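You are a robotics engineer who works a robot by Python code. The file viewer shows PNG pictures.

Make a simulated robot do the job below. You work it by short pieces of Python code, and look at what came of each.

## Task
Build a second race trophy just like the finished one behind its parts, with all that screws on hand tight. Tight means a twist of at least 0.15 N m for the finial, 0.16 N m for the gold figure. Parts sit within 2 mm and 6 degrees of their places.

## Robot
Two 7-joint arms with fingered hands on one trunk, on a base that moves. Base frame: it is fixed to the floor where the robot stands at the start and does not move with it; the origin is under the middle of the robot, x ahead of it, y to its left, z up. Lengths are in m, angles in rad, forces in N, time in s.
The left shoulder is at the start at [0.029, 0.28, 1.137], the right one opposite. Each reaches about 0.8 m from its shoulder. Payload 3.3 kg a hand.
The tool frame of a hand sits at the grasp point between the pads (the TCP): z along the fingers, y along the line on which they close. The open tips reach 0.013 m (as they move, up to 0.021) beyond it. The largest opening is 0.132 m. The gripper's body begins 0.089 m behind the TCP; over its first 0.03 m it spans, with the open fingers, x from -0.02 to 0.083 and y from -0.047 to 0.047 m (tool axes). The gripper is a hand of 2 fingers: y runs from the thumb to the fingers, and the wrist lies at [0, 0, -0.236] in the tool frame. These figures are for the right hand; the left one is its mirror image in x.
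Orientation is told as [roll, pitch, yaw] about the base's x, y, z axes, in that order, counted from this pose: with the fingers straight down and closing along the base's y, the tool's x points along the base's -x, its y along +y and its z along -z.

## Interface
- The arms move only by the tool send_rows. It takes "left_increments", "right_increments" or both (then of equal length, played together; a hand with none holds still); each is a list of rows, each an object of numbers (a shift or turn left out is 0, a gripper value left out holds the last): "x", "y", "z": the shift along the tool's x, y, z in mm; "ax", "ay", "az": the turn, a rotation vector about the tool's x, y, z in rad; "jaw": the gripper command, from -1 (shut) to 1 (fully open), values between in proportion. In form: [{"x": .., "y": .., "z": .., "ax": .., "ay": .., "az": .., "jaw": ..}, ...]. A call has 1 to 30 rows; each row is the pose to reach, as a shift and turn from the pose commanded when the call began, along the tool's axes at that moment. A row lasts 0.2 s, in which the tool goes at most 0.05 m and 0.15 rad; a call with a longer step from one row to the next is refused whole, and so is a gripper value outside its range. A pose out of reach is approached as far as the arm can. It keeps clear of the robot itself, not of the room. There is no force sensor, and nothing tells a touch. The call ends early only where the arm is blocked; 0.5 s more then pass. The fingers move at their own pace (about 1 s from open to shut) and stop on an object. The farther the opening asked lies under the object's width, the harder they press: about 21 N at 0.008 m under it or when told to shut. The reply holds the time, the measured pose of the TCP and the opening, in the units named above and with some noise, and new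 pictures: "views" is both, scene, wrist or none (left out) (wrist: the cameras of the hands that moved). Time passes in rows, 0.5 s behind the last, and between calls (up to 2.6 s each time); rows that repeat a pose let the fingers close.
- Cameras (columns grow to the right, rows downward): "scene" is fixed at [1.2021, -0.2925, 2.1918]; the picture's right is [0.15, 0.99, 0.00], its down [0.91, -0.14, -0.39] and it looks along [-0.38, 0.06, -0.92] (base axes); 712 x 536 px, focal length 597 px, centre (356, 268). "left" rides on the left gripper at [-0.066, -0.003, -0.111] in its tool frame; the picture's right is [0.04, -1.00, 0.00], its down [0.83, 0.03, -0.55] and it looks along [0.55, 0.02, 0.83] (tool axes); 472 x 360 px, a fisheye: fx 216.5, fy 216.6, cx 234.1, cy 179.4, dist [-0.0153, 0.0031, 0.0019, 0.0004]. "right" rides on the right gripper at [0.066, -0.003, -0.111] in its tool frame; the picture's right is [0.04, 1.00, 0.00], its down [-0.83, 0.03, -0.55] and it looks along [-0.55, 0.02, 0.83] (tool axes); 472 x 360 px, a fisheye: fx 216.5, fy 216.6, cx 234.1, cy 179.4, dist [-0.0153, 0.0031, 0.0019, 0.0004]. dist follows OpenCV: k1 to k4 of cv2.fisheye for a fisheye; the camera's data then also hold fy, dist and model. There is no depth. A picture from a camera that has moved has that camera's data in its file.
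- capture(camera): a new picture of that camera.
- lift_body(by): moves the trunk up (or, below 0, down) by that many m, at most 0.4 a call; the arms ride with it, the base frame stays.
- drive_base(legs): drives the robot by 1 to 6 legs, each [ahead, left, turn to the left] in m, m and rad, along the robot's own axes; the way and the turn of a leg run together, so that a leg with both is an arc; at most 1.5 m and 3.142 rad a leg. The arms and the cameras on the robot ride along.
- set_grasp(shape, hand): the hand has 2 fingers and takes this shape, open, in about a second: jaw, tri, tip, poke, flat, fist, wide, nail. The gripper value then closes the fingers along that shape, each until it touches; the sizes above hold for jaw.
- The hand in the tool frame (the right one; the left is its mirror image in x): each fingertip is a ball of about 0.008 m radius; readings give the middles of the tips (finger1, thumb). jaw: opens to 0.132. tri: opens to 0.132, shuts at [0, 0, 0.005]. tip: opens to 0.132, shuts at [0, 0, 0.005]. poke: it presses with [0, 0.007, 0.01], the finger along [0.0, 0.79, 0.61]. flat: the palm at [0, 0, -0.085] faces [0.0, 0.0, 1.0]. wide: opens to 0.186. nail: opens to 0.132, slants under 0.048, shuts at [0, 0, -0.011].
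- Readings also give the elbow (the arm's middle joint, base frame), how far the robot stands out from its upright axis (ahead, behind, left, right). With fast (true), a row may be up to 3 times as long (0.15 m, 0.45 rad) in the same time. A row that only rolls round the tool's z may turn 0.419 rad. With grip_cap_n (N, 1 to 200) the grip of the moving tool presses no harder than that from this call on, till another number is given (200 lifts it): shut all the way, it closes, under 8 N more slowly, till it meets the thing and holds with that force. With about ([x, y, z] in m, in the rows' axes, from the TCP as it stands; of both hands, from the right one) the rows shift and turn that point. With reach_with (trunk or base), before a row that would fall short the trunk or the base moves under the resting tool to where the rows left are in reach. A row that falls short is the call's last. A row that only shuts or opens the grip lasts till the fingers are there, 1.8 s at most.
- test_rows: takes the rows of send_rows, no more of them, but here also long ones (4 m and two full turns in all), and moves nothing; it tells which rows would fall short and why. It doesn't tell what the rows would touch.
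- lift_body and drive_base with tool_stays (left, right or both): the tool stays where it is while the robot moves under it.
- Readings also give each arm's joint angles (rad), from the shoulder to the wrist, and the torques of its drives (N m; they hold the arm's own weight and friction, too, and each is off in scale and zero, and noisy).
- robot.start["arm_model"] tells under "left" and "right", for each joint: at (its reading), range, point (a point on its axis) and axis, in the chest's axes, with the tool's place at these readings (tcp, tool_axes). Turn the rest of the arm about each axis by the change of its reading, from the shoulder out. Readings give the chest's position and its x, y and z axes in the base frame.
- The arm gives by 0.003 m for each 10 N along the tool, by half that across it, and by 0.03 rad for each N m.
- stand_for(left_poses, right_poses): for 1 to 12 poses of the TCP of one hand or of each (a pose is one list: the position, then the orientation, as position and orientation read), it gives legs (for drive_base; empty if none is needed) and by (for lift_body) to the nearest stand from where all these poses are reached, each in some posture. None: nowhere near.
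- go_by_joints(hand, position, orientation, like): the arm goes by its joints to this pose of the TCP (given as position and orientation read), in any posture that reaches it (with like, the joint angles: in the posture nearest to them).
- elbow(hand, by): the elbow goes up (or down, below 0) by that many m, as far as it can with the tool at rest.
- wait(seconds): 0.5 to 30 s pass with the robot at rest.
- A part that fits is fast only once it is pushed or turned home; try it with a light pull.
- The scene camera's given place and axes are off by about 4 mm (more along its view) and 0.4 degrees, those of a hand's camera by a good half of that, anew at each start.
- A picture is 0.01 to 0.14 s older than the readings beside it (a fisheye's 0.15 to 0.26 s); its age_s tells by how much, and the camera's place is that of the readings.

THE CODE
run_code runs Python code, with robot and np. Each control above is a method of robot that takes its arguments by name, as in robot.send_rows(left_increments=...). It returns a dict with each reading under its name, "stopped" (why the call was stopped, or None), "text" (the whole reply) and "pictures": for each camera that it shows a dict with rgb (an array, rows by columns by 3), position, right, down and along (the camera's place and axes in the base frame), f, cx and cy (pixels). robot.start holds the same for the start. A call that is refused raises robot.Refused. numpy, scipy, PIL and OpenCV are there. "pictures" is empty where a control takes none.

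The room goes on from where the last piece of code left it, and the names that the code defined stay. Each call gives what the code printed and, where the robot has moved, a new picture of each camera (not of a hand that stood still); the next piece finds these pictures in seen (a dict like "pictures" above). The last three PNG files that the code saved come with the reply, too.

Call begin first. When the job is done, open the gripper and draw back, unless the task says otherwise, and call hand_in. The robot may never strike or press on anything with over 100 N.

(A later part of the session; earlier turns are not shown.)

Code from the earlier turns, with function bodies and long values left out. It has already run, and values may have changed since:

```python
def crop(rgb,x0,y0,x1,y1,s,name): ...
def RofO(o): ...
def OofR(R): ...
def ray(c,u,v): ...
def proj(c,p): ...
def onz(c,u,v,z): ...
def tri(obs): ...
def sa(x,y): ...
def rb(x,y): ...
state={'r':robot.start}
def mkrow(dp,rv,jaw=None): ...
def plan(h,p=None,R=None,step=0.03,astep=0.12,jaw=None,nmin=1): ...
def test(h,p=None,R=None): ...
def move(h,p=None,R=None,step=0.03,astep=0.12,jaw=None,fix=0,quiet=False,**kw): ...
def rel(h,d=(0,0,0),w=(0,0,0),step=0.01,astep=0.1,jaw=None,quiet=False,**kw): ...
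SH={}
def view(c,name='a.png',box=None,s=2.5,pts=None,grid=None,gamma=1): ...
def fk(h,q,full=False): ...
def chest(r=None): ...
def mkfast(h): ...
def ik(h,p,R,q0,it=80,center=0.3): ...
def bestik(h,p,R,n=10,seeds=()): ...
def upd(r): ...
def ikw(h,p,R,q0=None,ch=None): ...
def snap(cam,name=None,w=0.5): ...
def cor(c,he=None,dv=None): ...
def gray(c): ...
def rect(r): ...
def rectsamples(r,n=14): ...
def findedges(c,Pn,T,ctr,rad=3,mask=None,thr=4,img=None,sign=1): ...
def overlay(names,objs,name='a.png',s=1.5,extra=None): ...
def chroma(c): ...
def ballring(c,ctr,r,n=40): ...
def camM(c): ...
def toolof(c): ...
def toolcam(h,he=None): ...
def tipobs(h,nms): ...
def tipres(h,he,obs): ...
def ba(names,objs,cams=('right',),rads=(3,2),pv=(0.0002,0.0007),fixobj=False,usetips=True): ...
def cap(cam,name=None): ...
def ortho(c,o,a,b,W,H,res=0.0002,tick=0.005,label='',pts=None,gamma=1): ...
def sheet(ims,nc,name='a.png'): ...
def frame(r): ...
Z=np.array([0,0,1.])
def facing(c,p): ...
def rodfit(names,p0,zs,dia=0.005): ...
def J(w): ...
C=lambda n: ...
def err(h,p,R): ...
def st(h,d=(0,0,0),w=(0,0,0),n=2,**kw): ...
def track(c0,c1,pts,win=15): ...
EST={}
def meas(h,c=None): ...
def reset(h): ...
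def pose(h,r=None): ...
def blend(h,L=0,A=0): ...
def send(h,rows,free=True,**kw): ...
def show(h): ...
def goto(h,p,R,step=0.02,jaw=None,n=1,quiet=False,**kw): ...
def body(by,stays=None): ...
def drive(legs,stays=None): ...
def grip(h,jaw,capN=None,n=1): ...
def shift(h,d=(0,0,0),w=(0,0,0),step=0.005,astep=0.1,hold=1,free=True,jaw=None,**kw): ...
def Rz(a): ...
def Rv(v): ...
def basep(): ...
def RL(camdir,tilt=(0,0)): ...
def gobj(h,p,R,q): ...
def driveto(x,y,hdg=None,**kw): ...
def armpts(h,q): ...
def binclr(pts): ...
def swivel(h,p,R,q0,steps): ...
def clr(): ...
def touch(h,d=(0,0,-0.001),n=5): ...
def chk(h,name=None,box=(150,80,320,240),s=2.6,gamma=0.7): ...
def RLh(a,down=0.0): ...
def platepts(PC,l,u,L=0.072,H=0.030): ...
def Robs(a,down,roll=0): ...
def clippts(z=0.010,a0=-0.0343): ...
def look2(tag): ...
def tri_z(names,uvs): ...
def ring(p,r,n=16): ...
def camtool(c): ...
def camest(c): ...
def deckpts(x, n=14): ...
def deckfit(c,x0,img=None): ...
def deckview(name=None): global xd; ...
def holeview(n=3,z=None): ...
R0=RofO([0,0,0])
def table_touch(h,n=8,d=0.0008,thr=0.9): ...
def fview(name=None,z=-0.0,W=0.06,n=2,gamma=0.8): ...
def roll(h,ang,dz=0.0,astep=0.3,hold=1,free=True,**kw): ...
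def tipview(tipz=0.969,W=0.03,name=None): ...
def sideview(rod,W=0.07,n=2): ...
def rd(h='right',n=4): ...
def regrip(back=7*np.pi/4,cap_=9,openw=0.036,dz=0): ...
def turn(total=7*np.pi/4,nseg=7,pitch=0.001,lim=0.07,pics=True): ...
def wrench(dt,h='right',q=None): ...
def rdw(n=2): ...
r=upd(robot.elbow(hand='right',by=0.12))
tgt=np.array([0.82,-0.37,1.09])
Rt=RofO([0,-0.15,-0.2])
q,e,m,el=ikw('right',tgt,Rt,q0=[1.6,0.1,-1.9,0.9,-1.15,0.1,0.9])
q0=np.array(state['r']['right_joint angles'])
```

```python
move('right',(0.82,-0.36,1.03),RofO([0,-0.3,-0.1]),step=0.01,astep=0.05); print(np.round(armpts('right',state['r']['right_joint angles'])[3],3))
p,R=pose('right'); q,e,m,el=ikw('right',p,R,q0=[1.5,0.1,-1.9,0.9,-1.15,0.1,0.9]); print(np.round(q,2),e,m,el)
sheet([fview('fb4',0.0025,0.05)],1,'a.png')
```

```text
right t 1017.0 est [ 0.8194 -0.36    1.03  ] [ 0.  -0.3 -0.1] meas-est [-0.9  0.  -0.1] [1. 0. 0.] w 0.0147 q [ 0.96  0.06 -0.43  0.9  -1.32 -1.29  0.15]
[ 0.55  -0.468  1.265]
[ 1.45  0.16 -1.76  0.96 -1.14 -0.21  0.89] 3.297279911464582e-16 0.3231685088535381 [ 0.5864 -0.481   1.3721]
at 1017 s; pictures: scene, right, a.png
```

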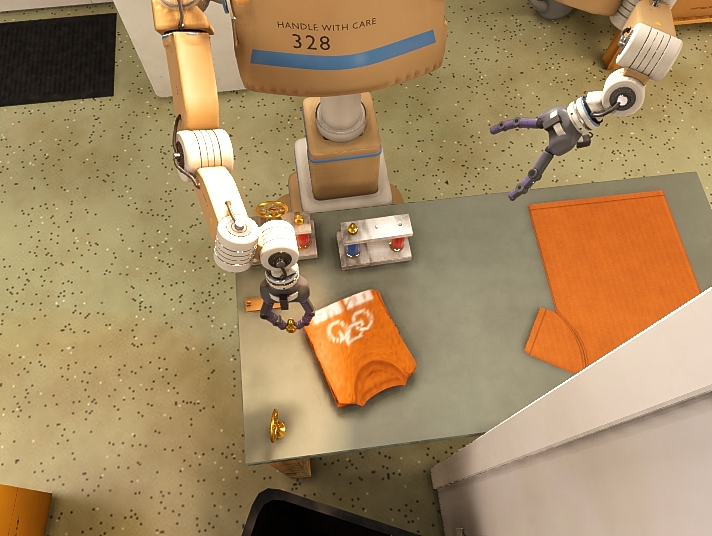

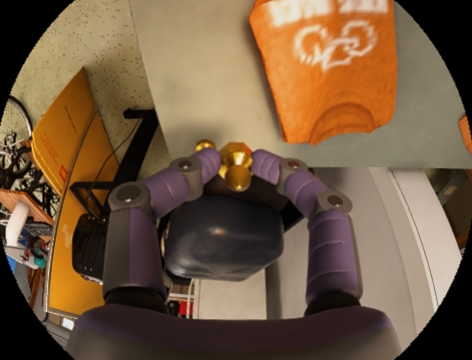

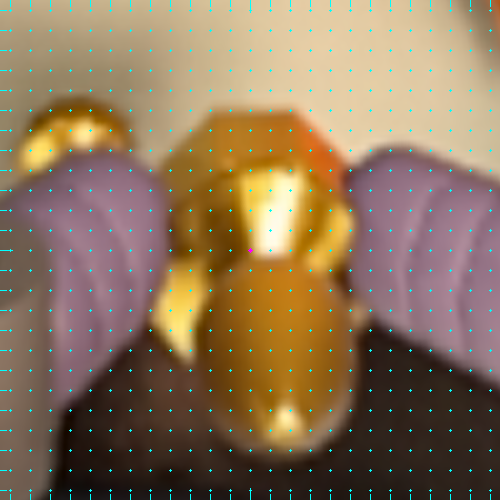

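```python
r=upd(robot.elbow(hand='right',by=0.11)); reset('right'); show('right'); print(np.round(armpts('right',state['r']['right_joint angles'])[3],3))
sheet([fview('fb4',0.0025,0.05)],1,'a.png')
```

```text
right t 1019.0 est [ 0.8186 -0.3594  1.0306] [-0.001 -0.302 -0.099] meas-est [0. 0. 0.] [0. 0. 0.] w 0.0147 q [ 1.46  0.18 -1.75  1.   -1.16 -0.24  0.92]
[ 0.587 -0.485  1.374]
at 1019 s; pictures: scene, a.png
```

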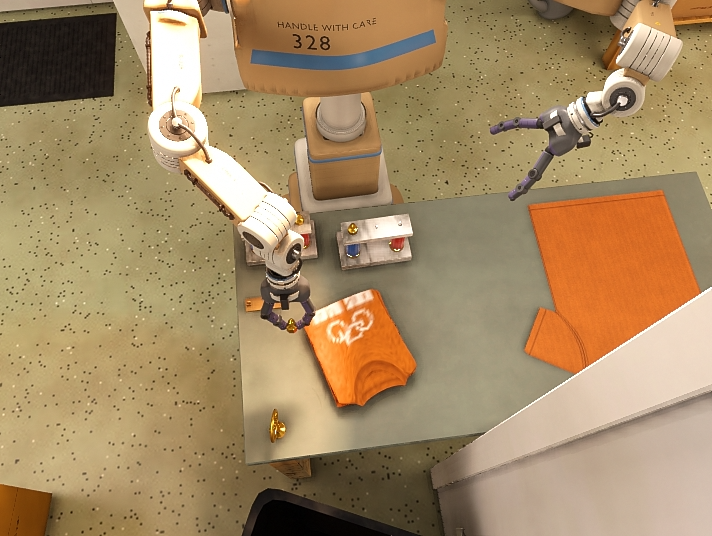

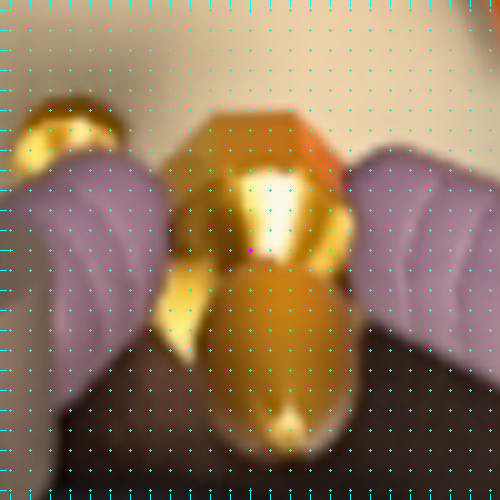

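```python
move('right',(0.745,-0.31,1.085),R0,step=0.012,astep=0.06)
driveto(0.225,0.04,0)
body(-0.04)
goto('right',(0.62,-0.088,1.03),R0,step=0.012)
c=snap('right','e1'); a=fview('fb5',0.0025,0.05)
im=ortho(camest(c),(0.592,-0.145,0.958),(0,1,0),(-1,0,0),0.2,0.1,res=0.0002)
sheet([im],1,'b.png'); sheet([a],1,'a.png')
```

```text
right t 1021.3 est [ 0.7453 -0.3103  1.0858] [ 0.001  0.002 -0.002] meas-est [ 0.2 -0.2  0.5] [ 1.  2. -2.] w 0.0146 q [ 1.65  0.02 -1.84  0.95 -1.39  0.22  0.95]
base [0.2246, 0.0359, 0.004] chest [0.2294, 0.0429, 1.4049]
chest [0.2284, 0.0421, 1.3664]
right t 1028.7 est [ 0.6199 -0.0881  1.0295] [-0.    -0.001 -0.001] meas-est [-0.1 -0.1 -0.8] [-1. -2. -1.] w 0.0153 q [ 1.67  0.2  -1.85  1.56 -1.31  0.09  1.37]
at 1029 s; pictures: scene, right, left, b.png, a.png
```

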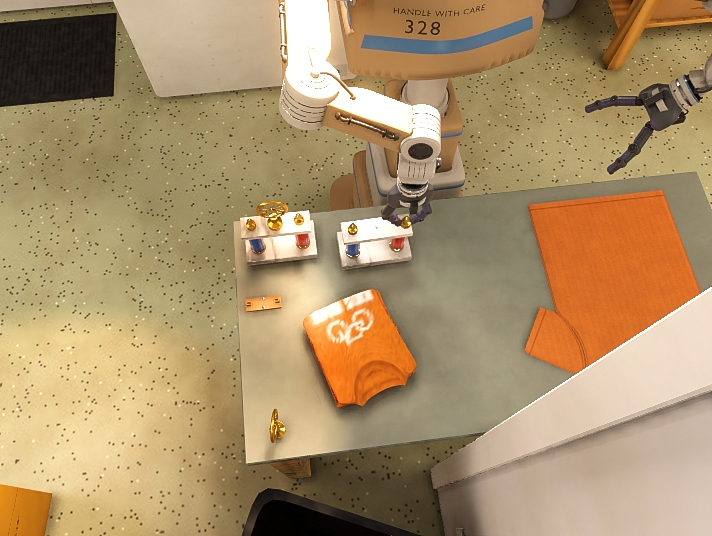

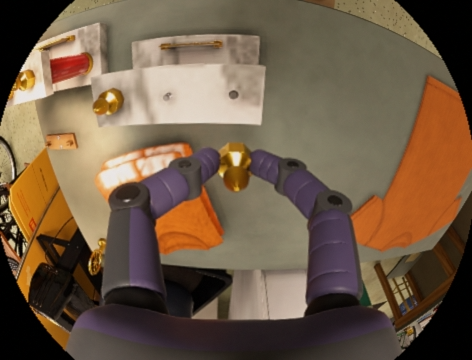

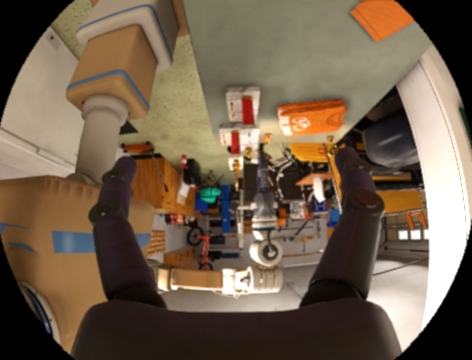

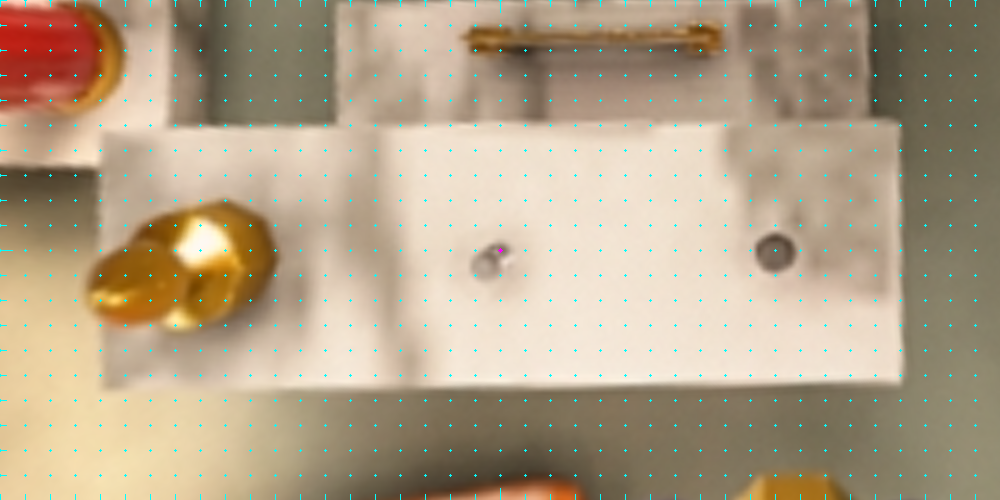

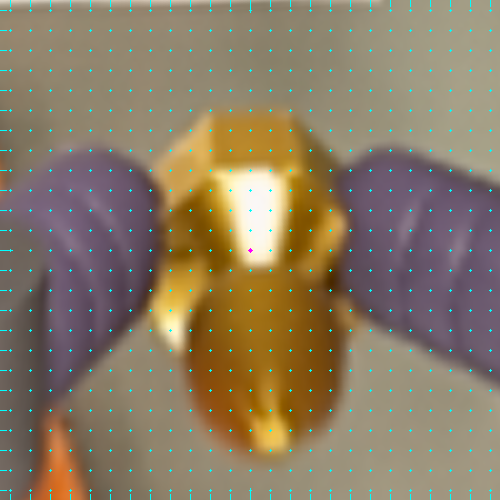

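```python
goto('right',(0.5925,-0.090,1.008),R0,step=0.008)
ims=[tipview()]; show('right')
for a_ in (np.pi/2,np.pi/2,0.9):
    roll('right',-a_); ims.append(tipview()); show('right')
sheet(ims,4,'a.png')
```

```text
right t 1031.0 est [ 0.5925 -0.0901  1.0078] [ 0.    -0.001 -0.   ] meas-est [-0.1 -0.3 -0.6] [ 0. -3. -1.] w 0.0154 q [ 1.7   0.2  -1.97  1.71 -1.18  0.07  1.5 ]
right t 1031.5 est [ 0.5925 -0.0901  1.0078] [ 0.    -0.001 -0.   ] meas-est [-0.1 -0.3 -0.6] [ 0. -3. -1.] w 0.0154 q [ 1.7   0.2  -1.97  1.71 -1.18  0.07  1.5 ]
right t 1033.9 est [ 0.5927 -0.0905  1.0072] [0.    0.    1.572] meas-est [-0.2 -0.1 -0.2] [ 1.  1. -0.] w 0.0154 q [ 1.81  0.14 -2.17  1.73 -0.98  0.15 -0.  ]
right t 1036.1 est [ 0.5927 -0.0909  1.0069] [ 0.003  0.    -3.141] meas-est [0.4 0.7 0.1] [-1. -1. -2.] w 0.0154 q [ 1.86  0.1  -2.25  1.74 -0.9   0.18 -1.53]
right t 1037.6 est [ 0.5935 -0.0901  1.0074] [ 0.003 -0.003 -2.241] meas-est [-0.3 -0.2 -0.1] [-2. -2. -5.] w 0.0154 q [ 1.88  0.09 -2.27  1.74 -0.87  0.19 -2.42]
at 1038 s; pictures: scene, right, a.png
```

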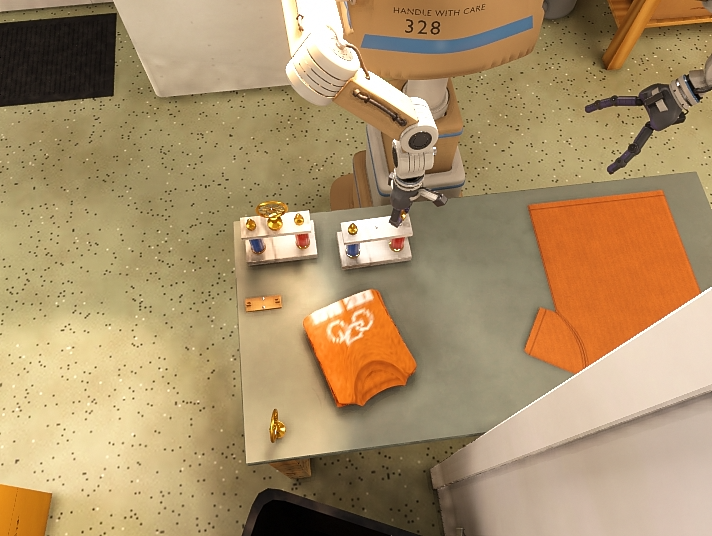

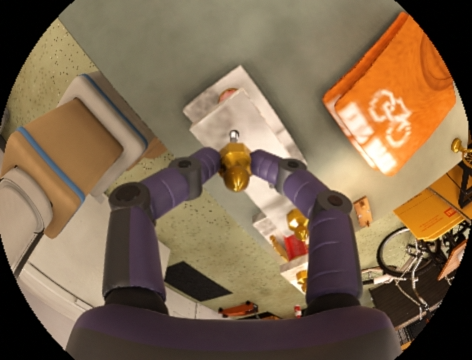

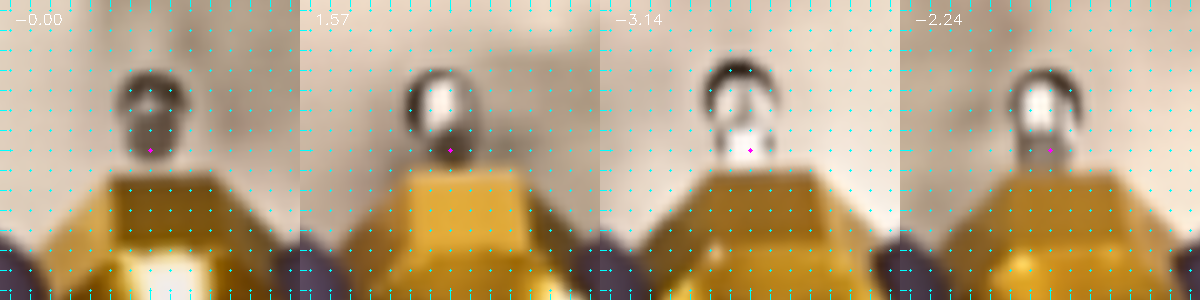

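```python
p,R=pose('right'); off=R@np.array([0.0007,-0.0007,0]); shift('right',off)
shift('right',(0,0,0.9855-p[2]),step=0.005)
T_=np.mean([upd(robot.wait(seconds=0.5))['right_joint torques'] for i in range(4)],0); print(T_); t0=T_.copy(); t0[6]=-0.083
ims=[]
for i in range(13):
    shift('right',(0,0,-0.001),free=False); w,tw=rdw(1)
    if i%3==2: ims.append(fview(None,0.0025,0.05,n=1)[:,120:380])
    if w[2]<-2.2:
        w,tw=rdw(2)
        if w[2]<-2: break
ims.append(fview(None,0.0025,0.05,n=1)[:,120:380])
sheet(ims,5,'b.png')
```

```text
[12.5325  1.1075  4.27   -0.82   -0.0175  0.0075 -0.08  ]
z 0.9848 d [-1.5  0.5  0.4] F [-0.  -0.1  0.6] twist 0.013 q7 -2.44 w 0.0153 [[0.2, 14.8, 4.7], [0.3, -15.9, 3.3]]
z 0.9838 d [-0.7  0.5  0.4] F [ 0.1 -0.2  0.1] twist 0.013 q7 -2.44 w 0.0153 [[0.2, 14.8, 4.7], [0.3, -15.9, 3.3]]
z 0.9828 d [-1.1  0.5  0.1] F [-0.1 -0.   0.6] twist -0.017 q7 -2.44 w 0.0153 [[0.2, 14.8, 4.7], [0.3, -15.9, 3.3]]
z 0.9818 d [-1.1  0.5  1.1] F [ 0.2 -0.1 -0.3] twist 0.003 q7 -2.44 w 0.0153 [[0.2, 14.8, 4.7], [0.3, -15.9, 3.3]]
z 0.9808 d [0.6 1.5 0.1] F [-0.3  0.   0.2] twist 0.003 q7 -2.44 w 0.0153 [[0.2, 14.8, 4.7], [0.3, -15.9, 3.3]]
z 0.9798 d [-0.6  1.6 -0.1] F [-0.2  0.   0.1] twist 0.013 q7 -2.44 w 0.0153 [[0.2, 14.8, 4.7], [0.3, -15.9, 3.3]]
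z 0.9788 d [-0.6  1.6  0.9] F [-0.1 -0.   0.3] twist 0.013 q7 -2.44 w 0.0153 [[0.2, 14.8, 4.7], [0.3, -15.9, 3.3]]
z 0.9778 d [0.2 0.1 0.3] F [-0.1 -0.1 -0.5] twist 0.013 q7 -2.45 w 0.0153 [[0.2, 14.8, 4.7], [0.3, -15.9, 3.3]]
z 0.9768 d [0.2 0.1 1.4] F [-0.3 -0.1  0.2] twist 0.003 q7 -2.44 w 0.0153 [[0.2, 14.8, 4.7], [0.3, -15.9, 3.3]]
z 0.9758 d [-1.2  1.8  0.4] F [-2.   0.1  0.3] twist 0.013 q7 -2.44 w 0.0154 [[0.2, 14.8, 4.7], [0.2, -15.5, 3.7]]
z 0.9748 d [-0.6  0.2  0.5] F [-1.1 -2.3 -0.2] twist 0.003 q7 -2.45 w 0.0154 [[0.2, 14.8, 4.7], [0.4, -16.1, 4.4]]
z 0.9738 d [-0.4  0.5  1.1] F [-0.5 -0.6 -2.7] twist -0.007 q7 -2.45 w 0.0155 [[0.2, 14.8, 4.7], [0.4, -16.1, 4.4]]
z 0.9738 d [-0.4  0.5  1.1] F [-0.5 -0.7 -2.4] twist -0.002 q7 -2.45 w 0.0155 [[0.2, 14.8, 4.7], [0.4, -16.1, 4.4]]
at 1055 s; pictures: scene, right, b.png
```

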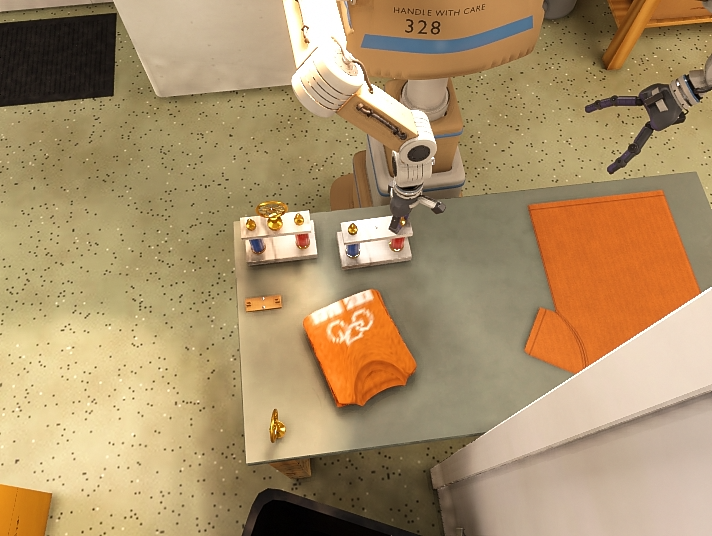

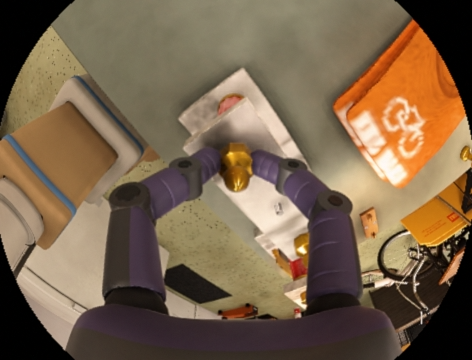

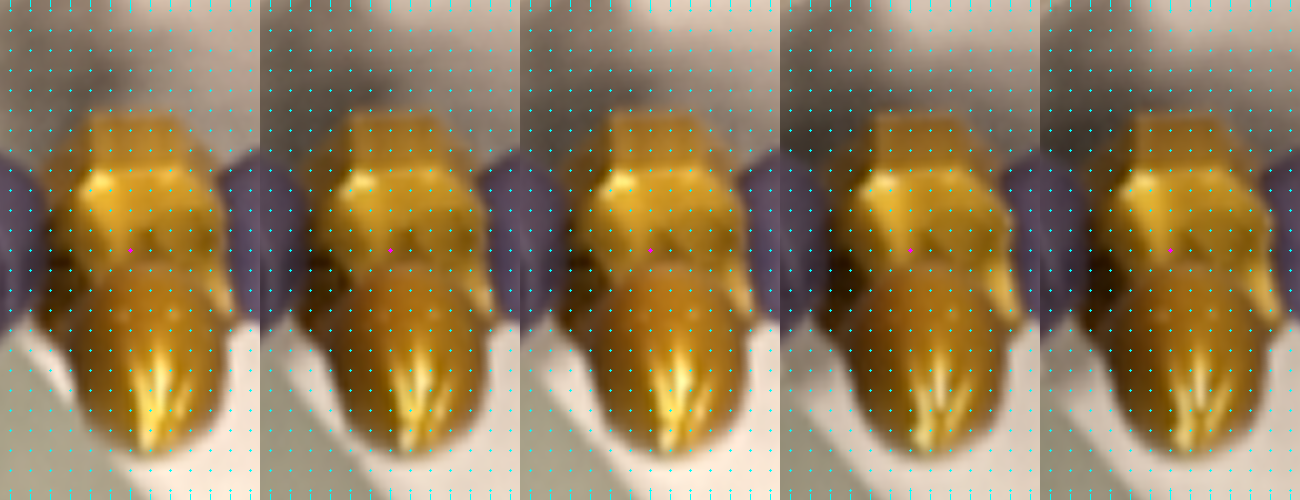

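```python
for i in range(2):
    roll('right',np.pi/4,dz=0.00015,astep=0.2,free=False); w,tw=rdw(1)
send('right',[{'jaw':J(0.036)}]*2,free=False)
shift('right',-off+[0,0,0.0005])
ims=[]
upd(robot.wait(seconds=0.5)); ims.append(fview(None,0.003,0.04)[:,50:450]); show('right')
roll('right',np.pi/2); upd(robot.wait(seconds=0.5)); ims.append(fview(None,0.003,0.04)[:,50:450]); show('right')
roll('right',-np.pi); upd(robot.wait(seconds=0.5)); ims.append(fview(None,0.003,0.04)[:,50:450]); show('right')
sheet(ims,3,'a.png')
```

```text
z 0.9736 d [0.9 0.8 2. ] F [-4.3  0.6  1.1] twist 0.033 q7 -1.74 w 0.0159 [[0.2, 14.8, 4.7], [-0.2, -15.5, 4.8]]
z 0.9735 d [ 1.  -0.7  0.2] F [-5.5  3.3 -0.6] twist 0.013 q7 -1.01 w 0.016 [[0.2, 14.8, 4.7], [0.0, -15.6, 3.6]]
right t 1060.8 est [ 0.5933 -0.0907  0.9743] [0.002 0.004 2.471] meas-est [0.4 0.2 0.9] [ 3. -0.  1.] w 0.0372 q [ 1.62  0.19 -2.    1.64 -1.15  0.01 -1.02]
right t 1063.1 est [ 0.5934 -0.0903  0.9745] [-0.002  0.004  0.902] meas-est [0.1 0.1 0.2] [1. 3. 3.] w 0.0372 q [ 1.54  0.21 -1.88  1.6  -1.26 -0.04  0.5 ]
right t 1066.9 est [ 0.5927 -0.0904  0.9751] [ 0.002 -0.002 -2.235] meas-est [ 0.   0.3 -0.4] [-1.  1.  1.] w 0.0368 q [ 1.78  0.08 -2.28  1.69 -0.87  0.13 -2.47]
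at 1067 s; pictures: scene, right, a.png
```

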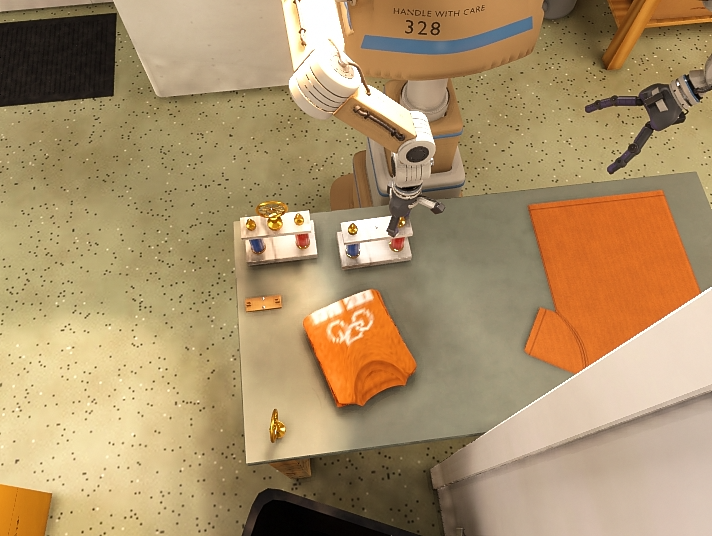

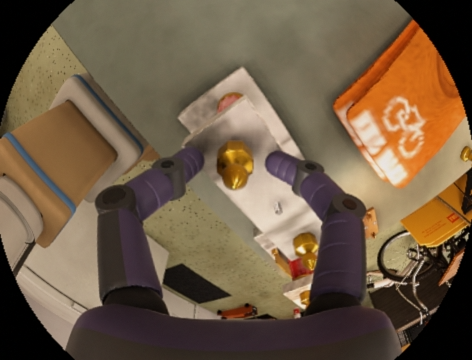

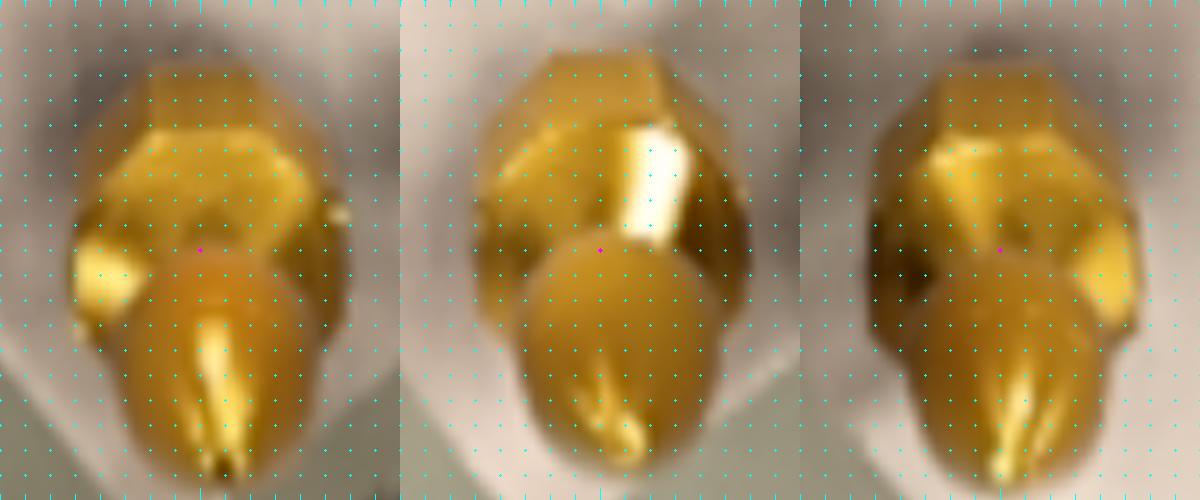

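```python
def stroke(total=7*np.pi/4,nseg=7,pitch=0.0008,lim=0.08,zmin=0.9705,wmin=0.0155):
    ims=[]; done=0
    for i in range(nseg):
        dz=pitch*total/nseg/(2*np.pi)
        if EST['right'][0][2]-dz<zmin: dz=0
        r=roll('right',total/nseg,dz=dz,astep=0.2,free=False); done+=total/nseg; tr=r['right_joint torques'][6]-t0[6]
        w,tw=rdw(1)
        if (tw+tr)/2>lim or r.get('stopped') or state['r']['right_gripper_width']<wmin: print('stop',tr,tw); return done,False
    return done,True
roll('right',0,dz=0) if False else None
shift('right',(0,0,-0.0013),free=False)
grip('right',-1,capN=8,n=2)
tot=np.pi/2; ims=[]
d_,ok=stroke(total=5*np.pi/4+np.pi/4,nseg=6); tot+=d_; ims.append(fview(None,0.003,0.05,n=1)[:,110:390])
for k in range(2):
    if not ok: break
    regrip(cap_=8); d_,ok=stroke(); tot+=d_; ims.append(fview(None,0.003,0.05,n=1)[:,110:390])
print(tot); sheet(ims,3,'a.png')
```

```text
width 0.0181 [[0.0004, 0.0159, 0.005], [0.0002, -0.0166, 0.0041]]
z 0.9737 d [ 0.8 -0.6 -0.8] F [-0.4  1.9  3.4] twist 0.003 q7 -1.75 w 0.0181 [[0.4, 15.9, 5.0], [0.2, -16.6, 4.1]]
z 0.9736 d [ 0.5 -0.1 -1.1] F [-0.8  4.   4.5] twist 0.013 q7 -1.01 w 0.0177 [[0.4, 15.9, 5.0], [0.2, -16.6, 4.1]]
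z 0.9735 d [-0.3 -0.2 -0.7] F [-0.6  4.2  5.6] twist 0.023 q7 -0.28 w 0.0177 [[0.4, 15.9, 5.0], [0.2, -16.6, 4.1]]
z 0.9734 d [-0.4  0.5 -0.6] F [-0.8  4.   4.6] twist 0.013 q7 0.51 w 0.019 [[-0.6, 14.7, 5.2], [0.2, -16.6, 4.1]]
z 0.9733 d [-1.   1.7  0. ] F [-0.9  1.9  4.8] twist 0.003 q7 1.27 w 0.0177 [[-0.5, 16.4, 4.6], [0.2, -17.3, 4.0]]
z 0.9732 d [-0.1  1.2 -0.6] F [-2.   1.8  4.9] twist -0.007 q7 2.05 w 0.0177 [[-0.8, 14.6, 4.7], [0.2, -18.6, 3.5]]
!! right hand out of reach, approached as far as the arm can row 8 (row 8: joint 3, 7 at its end (1 is at the shoulder); short by 0.001 m and 0.105 rad)
STOPPED: short
stopped short
width 0.0188 [[0.0004, 0.0168, 0.0048], [0.0, -0.017, 0.0043]]
z 0.9737 d [ 0.8 -0.8 -1.4] F [-3.4 -1.6  1.5] twist 0.023 q7 -2.37 w 0.0185 [[0.4, 16.8, 4.8], [0.4, -16.0, 3.7]]
z 0.9736 d [ 1.1 -2.8 -0.7] F [-4.2  0.7  4.6] twist 0.033 q7 -1.66 w 0.0185 [[0.4, 16.8, 4.8], [-0.1, -16.9, 3.7]]
z 0.9735 d [-0.3 -3.1 -0.8] F [-4.6  2.8  4.1] twist 0.023 q7 -0.93 w 0.0185 [[0.4, 16.8, 4.8], [-0.1, -16.9, 3.7]]
z 0.9734 d [-0.2 -4.  -0.9] F [-2.   3.7  4.3] twist 0.003 q7 -0.19 w 0.0185 [[0.4, 16.8, 4.8], [-0.1, -16.9, 3.7]]
z 0.9733 d [-1.1 -3.1 -0.3] F [1.2 3.9 2.2] twist -0.007 q7 0.59 w 0.0185 [[0.4, 16.8, 4.8], [-0.1, -16.9, 3.7]]
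z 0.9732 d [-1.7 -2.6 -0.3] F [0.3 1.7 4.6] twist 0.033 q7 1.38 w 0.0193 [[0.4, 16.8, 4.8], [-0.1, -16.9, 3.7]]
z 0.9731 d [-0.4 -2.2 -1.9] F [-0.7  1.9  4.5] twist -0.027 q7 2.15 w 0.0195 [[0.4, 16.8, 4.8], [-0.1, -16.9, 3.7]]
width 0.0196 [[-0.0001, 0.0169, 0.0042], [-0.0001, -0.0177, 0.0034]]
z 0.9730 d [ 1.  -0.1 -1.4] F [-0.5  0.8 -0.2] twist -0.027 q7 -2.39 w 0.0197 [[-0.1, 16.9, 4.2], [-0.4, -15.9, 4.5]]
z 0.9729 d [ 1.  -1.6 -0.5] F [-3.8 -0.8  2.2] twist 0.013 q7 -1.66 w 0.0197 [[-0.1, 16.9, 4.2], [-0.1, -16.9, 3.6]]
z 0.9728 d [ 1.1 -2.  -0. ] F [-1.9  2.1  4.6] twist 0.003 q7 -0.94 w 0.0197 [[-0.1, 16.9, 4.2], [-0.1, -16.9, 3.6]]
z 0.9727 d [ 1.  -1.5 -0.1] F [-1.6  2.2  5.7] twist -0.027 q7 -0.19 w 0.0196 [[-0.1, 16.9, 4.2], [-0.1, -16.9, 3.6]]
z 0.9726 d [ 1.  -2.  -0.5] F [-1.4  2.2  3.3] twist -0.007 q7 0.57 w 0.0196 [[-0.1, 15.9, 5.1], [-0.1, -16.9, 3.6]]
z 0.9725 d [ 0.5 -2.1 -1.3] F [-3.5  2.6  3. ] twist -0.017 q7 1.38 w 0.015 [[0.8, 12.8, 4.2], [-0.5, -13.5, 4.2]]
stop 0.043000000000000003 -0.017
16.493361431346415
at 1117 s; pictures: scene, right, a.png
```

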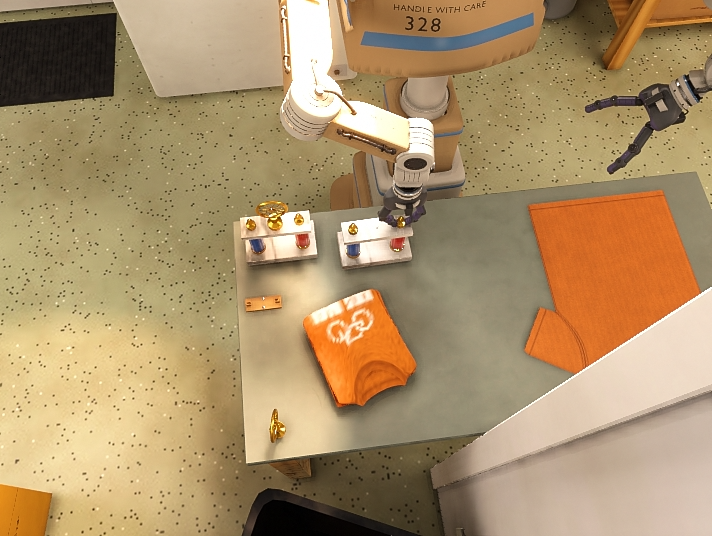

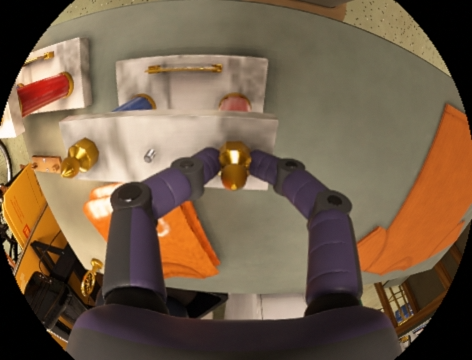

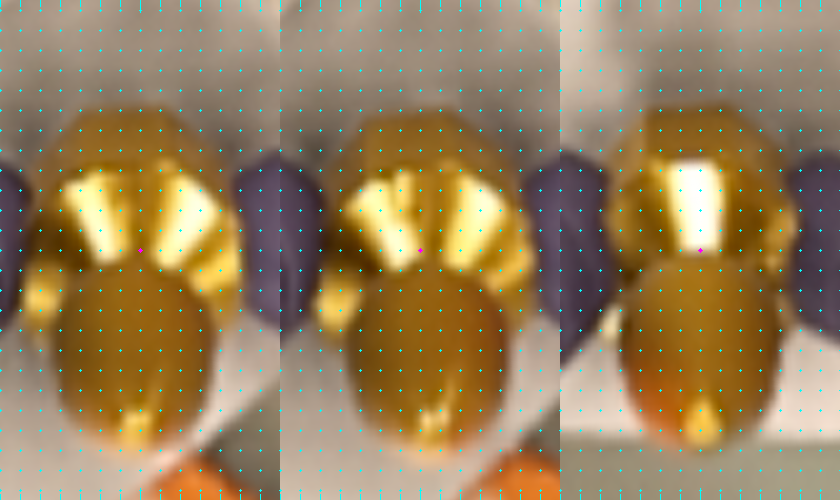

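```python
send('right',[{'jaw':J(0.036)}]*2,free=False); reset('right')
for i in range(3): shift('right',(0,0,0))
p,R=pose('right'); yaw=OofR(R)[2]
goto('right',p,RofO([0,0,yaw]),step=0.003)
ims=[]
upd(robot.wait(seconds=0.5)); ims.append(fview(None,0.003,0.04)[:,50:450]); show('right')
roll('right',-np.pi/2); upd(robot.wait(seconds=0.5)); ims.append(fview(None,0.003,0.04)[:,50:450]); show('right')
roll('right',-np.pi/2); upd(robot.wait(seconds=0.5)); ims.append(fview(None,0.003,0.04)[:,50:450]); show('right')
sheet(ims,3,'a.png')
```

```text
right t 1120.9 est [ 0.5921 -0.0894  0.9713] [-0.     0.     0.024] meas-est [-0.2  0.6  0.4] [-0.  1. -0.] w 0.0364 q [ 1.52  0.2  -1.92  1.59 -1.22 -0.06  1.37]
right t 1121.4 est [ 0.5921 -0.0894  0.9713] [-0.     0.     0.024] meas-est [0.7 0.9 0.8] [-2.  2. -1.] w 0.0343 q [ 1.53  0.2  -1.92  1.59 -1.22 -0.05  1.38]
right t 1123.7 est [ 0.5918 -0.0902  0.9711] [-0.002  0.     1.593] meas-est [-0.  -0.1  0.1] [-0. -3. -4.] w 0.0353 q [ 1.69  0.14 -2.15  1.66 -0.99  0.06 -0.07]
right t 1125.9 est [ 0.5919 -0.0896  0.9719] [-0.001  0.001 -3.12 ] meas-est [0.1 0.1 0.1] [ 1.  1. -3.] w 0.0353 q [ 1.75  0.1  -2.24  1.68 -0.9   0.11 -1.6 ]
at 1126 s; pictures: scene, right, a.png
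```

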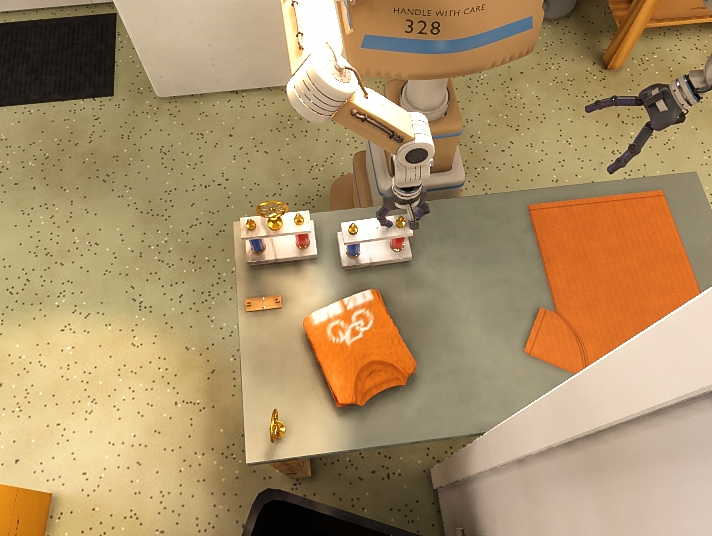

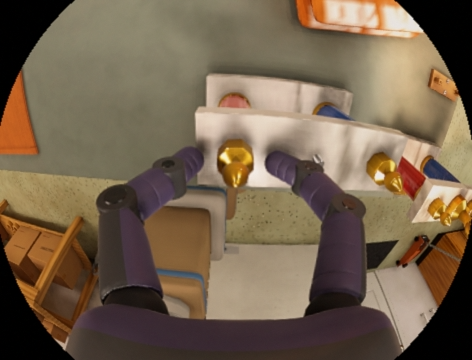

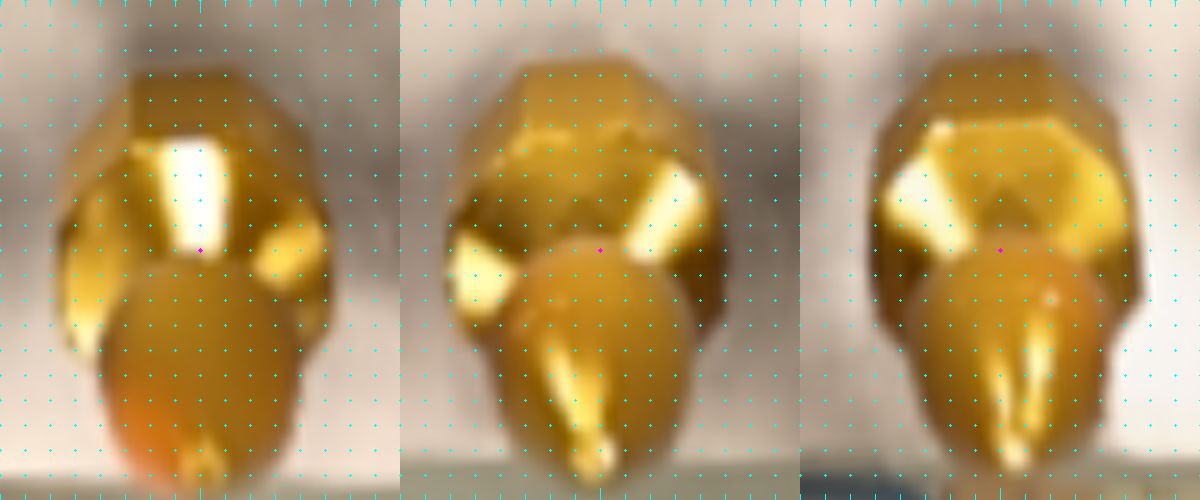

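```python
shift('right',(0.0008,-0.0004,0))
Rs=Rz(0.01)@RL((0,1),(0,0.7))
move('left',(0.58,0.10,0.98),Rs,step=0.04)
move('left',(0.579,0.0,0.90),Rs,step=0.025)
goto('left',(0.579,-0.045,0.85),Rs,step=0.015)
a=chk('left','s5',box=(80,60,400,300),s=1.8)
B1=np.array([0.581,-0.145,0.842,0.01,0.096,0.1744]); o,A_,B_=frame(B1)
im=ortho(camest(SH['s5']),o+B_*0.0872-Z*0.01,A_,Z,0.16,0.12,res=0.16/576,pts=list(rect(B1)))
sheet([a,im[:a.shape[0]]],2,'a.png')
```

```text
left t 1128.6 est [0.5772 0.0992 0.981 ] [0.002 0.7   1.582] meas-est [-0.7 -0.2  0.3] [ 0.  2. -0.] w 0.1309 q [ 0.94  0.58 -1.22  1.73 -1.02 -0.11 -0.69]
left t 1130.2 est [0.5791 0.0002 0.9007] [0.002 0.7   1.582] meas-est [0.1 0.2 0.5] [ 1.  3. -0.] w 0.1309 q [ 0.86  0.22 -1.35  1.3  -0.83 -0.17 -0.88]
left t 1132.4 est [ 0.5795 -0.0451  0.8495] [-0.001  0.701  1.58 ] meas-est [ 0.9 -0.2 -1.1] [-2. -2. -3.] w 0.1309 q [ 0.82 -0.   -1.44  0.91 -0.69 -0.07 -1.02]
  t 1132.4 w 0.1309 [[0.0001, 0.0745, 0.0053], [-0.0004, -0.0748, 0.0056]]
at 1132 s; pictures: scene, left, a.png
```

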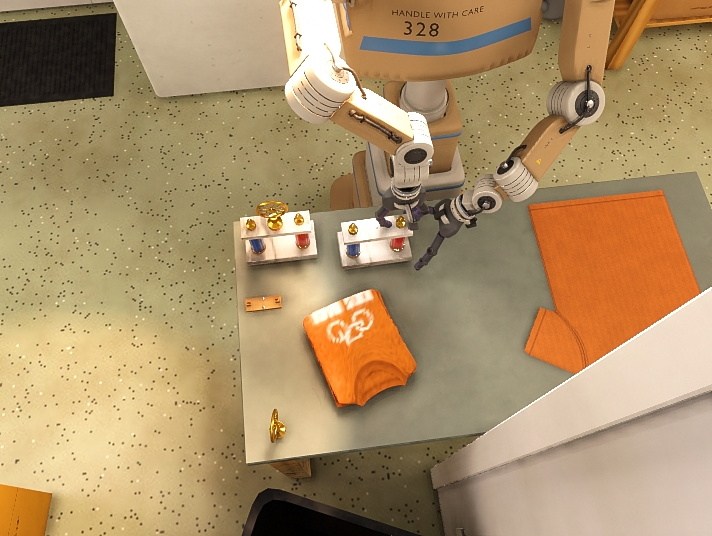

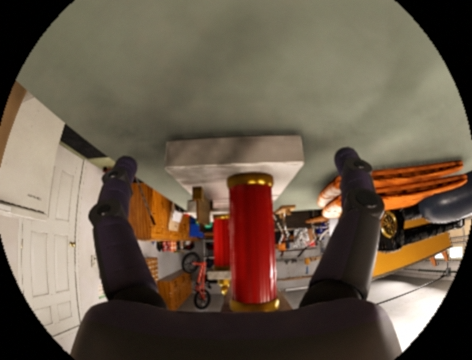

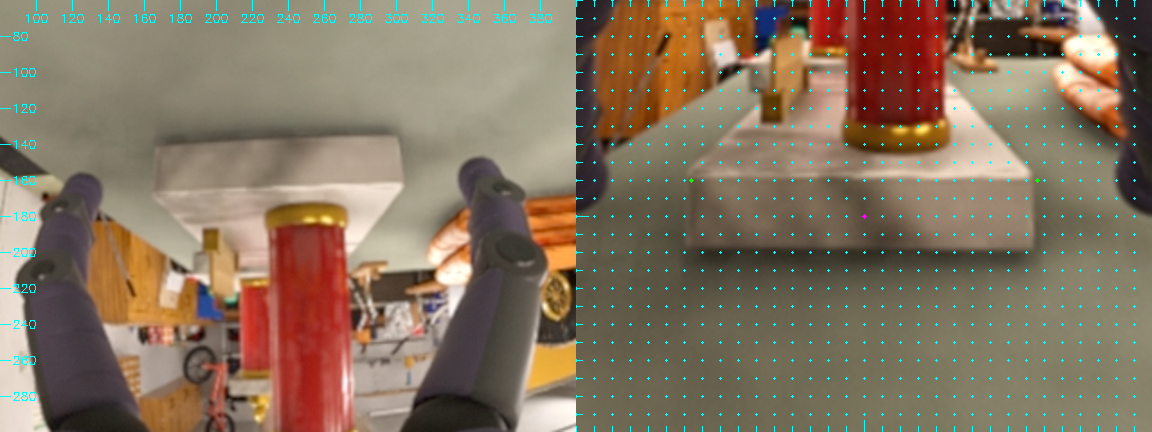

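```python
goto('left',(0.5798,-0.074,0.838),Rs,step=0.006)
grip('left',J(0.105),n=2); grip('left',-1,capN=7,n=2); grip('left',-1,capN=14,n=2)
roll('right',-np.pi/4-0.07)
send('right',[{'jaw':J(0.03)}]*2,free=False)
shift('right',(0,0,0.0015),free=False); shift('right',(0,0,-0.0005),free=False)
T_=np.mean([upd(robot.wait(seconds=0.5))['right_joint torques'] for i in range(4)],0); print(T_); t0=T_.copy(); t0[6]=-0.083
for i in range(8):
    shift('right',(0,0,-0.0005),free=False); w,tw=rdw(2)
    if w[2]<-1.8: break
sheet([fview(None,0.003,0.05)],1,'a.png')
```

```text
left t 1135.1 est [ 0.5803 -0.0738  0.8379] [-0.    0.7   1.58] meas-est [ 1.4  0.5 -0.4] [-0. -2. -2.] w 0.1309 q [ 0.82 -0.17 -1.46  0.63 -0.66  0.02 -1.09]
width 0.1032 [[-0.0008, 0.0602, 0.0063], [-0.0001, -0.0597, 0.005]]
width 0.0915 [[0.0005, 0.0538, 0.0052], [0.0, -0.0543, 0.0052]]
width 0.0903 [[-0.0003, 0.053, 0.0052], [0.0005, -0.0524, 0.0046]]
[12.635   0.895   4.375  -0.6175  0.005   0.015  -0.0825]
z 0.9722 d [ 0.5  0.2 -0. ] F [ 0.  -0.  -0.2] twist 0.008 q7 -2.44 w 0.0301 [[-0.2, 21.7, 4.3], [0.7, -23.0, 4.5]]
z 0.9717 d [ 1.1  1.7 -0.2] F [ 0.2 -0.1 -0.4] twist -0.002 q7 -2.44 w 0.0301 [[-0.2, 21.7, 4.3], [0.7, -23.0, 4.5]]
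z 0.9712 d [1.4 1.4 0. ] F [ 0.1 -0.  -0.5] twist 0.008 q7 -2.44 w 0.031 [[-0.2, 21.7, 4.3], [-0.4, -23.6, 4.9]]
z 0.9707 d [1.2 1.4 0.6] F [-0.3 -0.1 -1.8] twist 0.023 q7 -2.44 w 0.03 [[-0.2, 21.7, 4.3], [0.5, -23.6, 5.2]]
at 1151 s; pictures: scene, right, left, a.png
```

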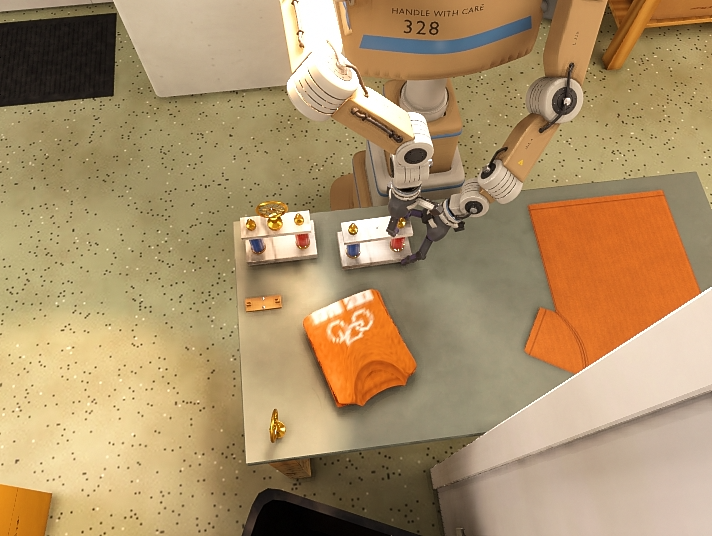

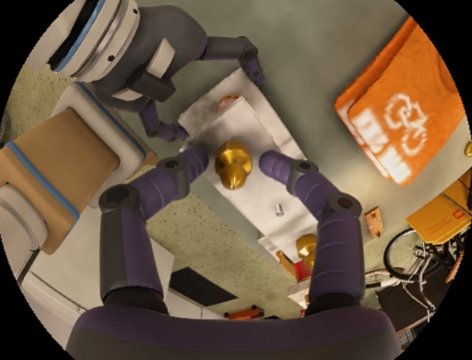

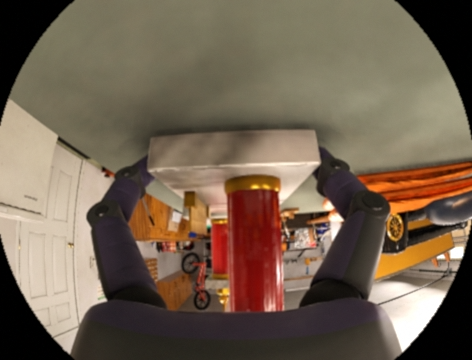

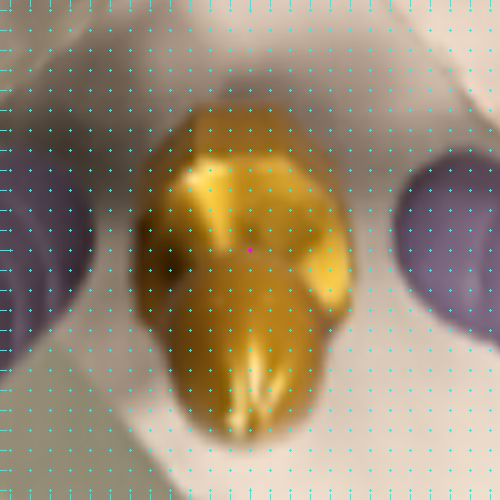

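```python
p,R=pose('right'); shift('right',R@np.array([0,-0.0009,0]),free=False)
grip('right',-1,capN=7,n=2); grip('right',-1,capN=11,n=1)
d_,ok=stroke(total=6*np.pi/4,nseg=9,pitch=0.0005,zmin=0.9702); tot+=d_
a=fview(None,0.003,0.05,n=1); print(tot); sheet([a],1,'a.png')
```

```text
width 0.0068 [[0.0, 0.0209, 0.0075], [0.0008, -0.0162, 0.0067]]
width 0.0017 [[0.0004, 0.0199, 0.0075], [0.0002, -0.0144, 0.0083]]
z 0.9707 d [1.  3.2 3.5] F [  1.9  -4.3 -11. ] twist 0.033 q7 -1.97 w 0.0044 [[-0.4, 19.7, 6.6], [-0.6, -14.8, 7.7]]
stop 0.033 0.033
17.016960206944713
at 1155 s; pictures: scene, right, a.png
```

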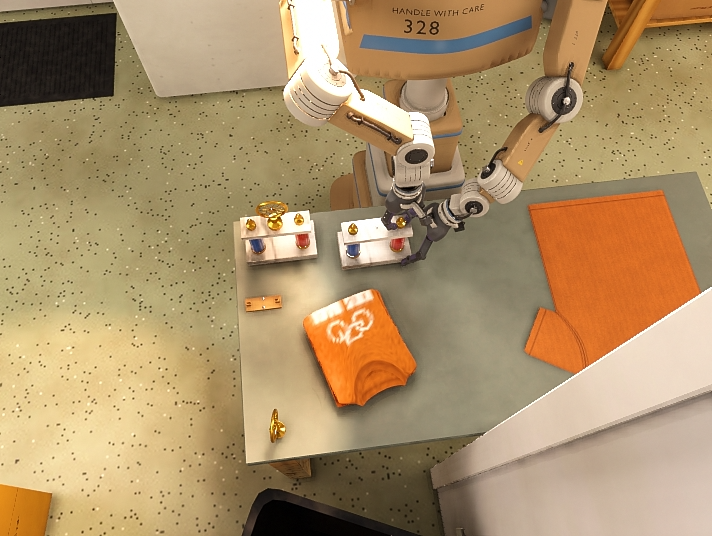

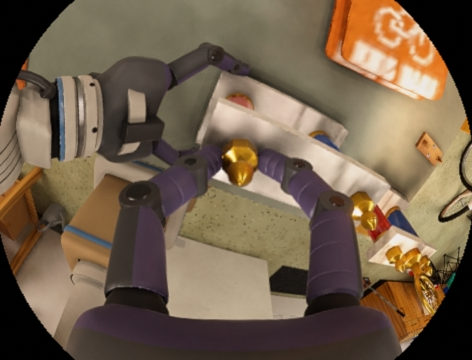

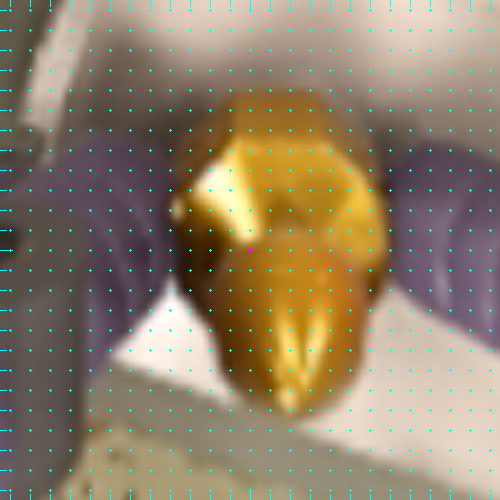

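```python
shift('right',(0,0,0.002),free=False)
send('right',[{'jaw':J(0.036)}]*3,free=False)
w,tw=rdw(2)
ims=[]
ims.append(fview(None,0.004,0.04)[:,50:450]); show('right')
roll('right',np.pi); upd(robot.wait(seconds=0.5)); ims.append(fview(None,0.004,0.04)[:,50:450]); show('right')
roll('right',-np.pi); upd(robot.wait(seconds=0.5)); ims.append(fview(None,0.004,0.04)[:,50:450]); show('right')
sheet(ims,3,'a.png')
```

```text
z 0.9727 d [ 1.4 -0.3  0.3] F [-0.4  0.2  0.8] twist 0.003 q7 -1.96 w 0.0355 [[-0.7, 24.8, 5.3], [0.0, -26.9, 4.4]]
right t 1157.9 est [ 0.5919 -0.0906  0.9727] [-0.003  0.002 -2.79 ] meas-est [ 1.4 -0.2  0.3] [-2. -0. -1.] w 0.0355 q [ 1.72  0.12 -2.18  1.66 -0.96  0.09 -1.96]
right t 1161.6 est [ 0.5926 -0.0907  0.9722] [ 0.002 -0.002  0.35 ] meas-est [-0.2  0.   0.2] [-0. -2.  4.] w 0.0359 q [ 1.55  0.2  -1.9   1.62 -1.23 -0.04  1.07]
right t 1165.5 est [ 0.5928 -0.0894  0.9726] [-0.005  0.004 -2.789] meas-est [-0.1 -0.1 -0.1] [ 2. -1. -5.] w 0.0358 q [ 1.75  0.1  -2.24  1.68 -0.9   0.11 -1.93]
at 1165 s; pictures: scene, right, a.png
```

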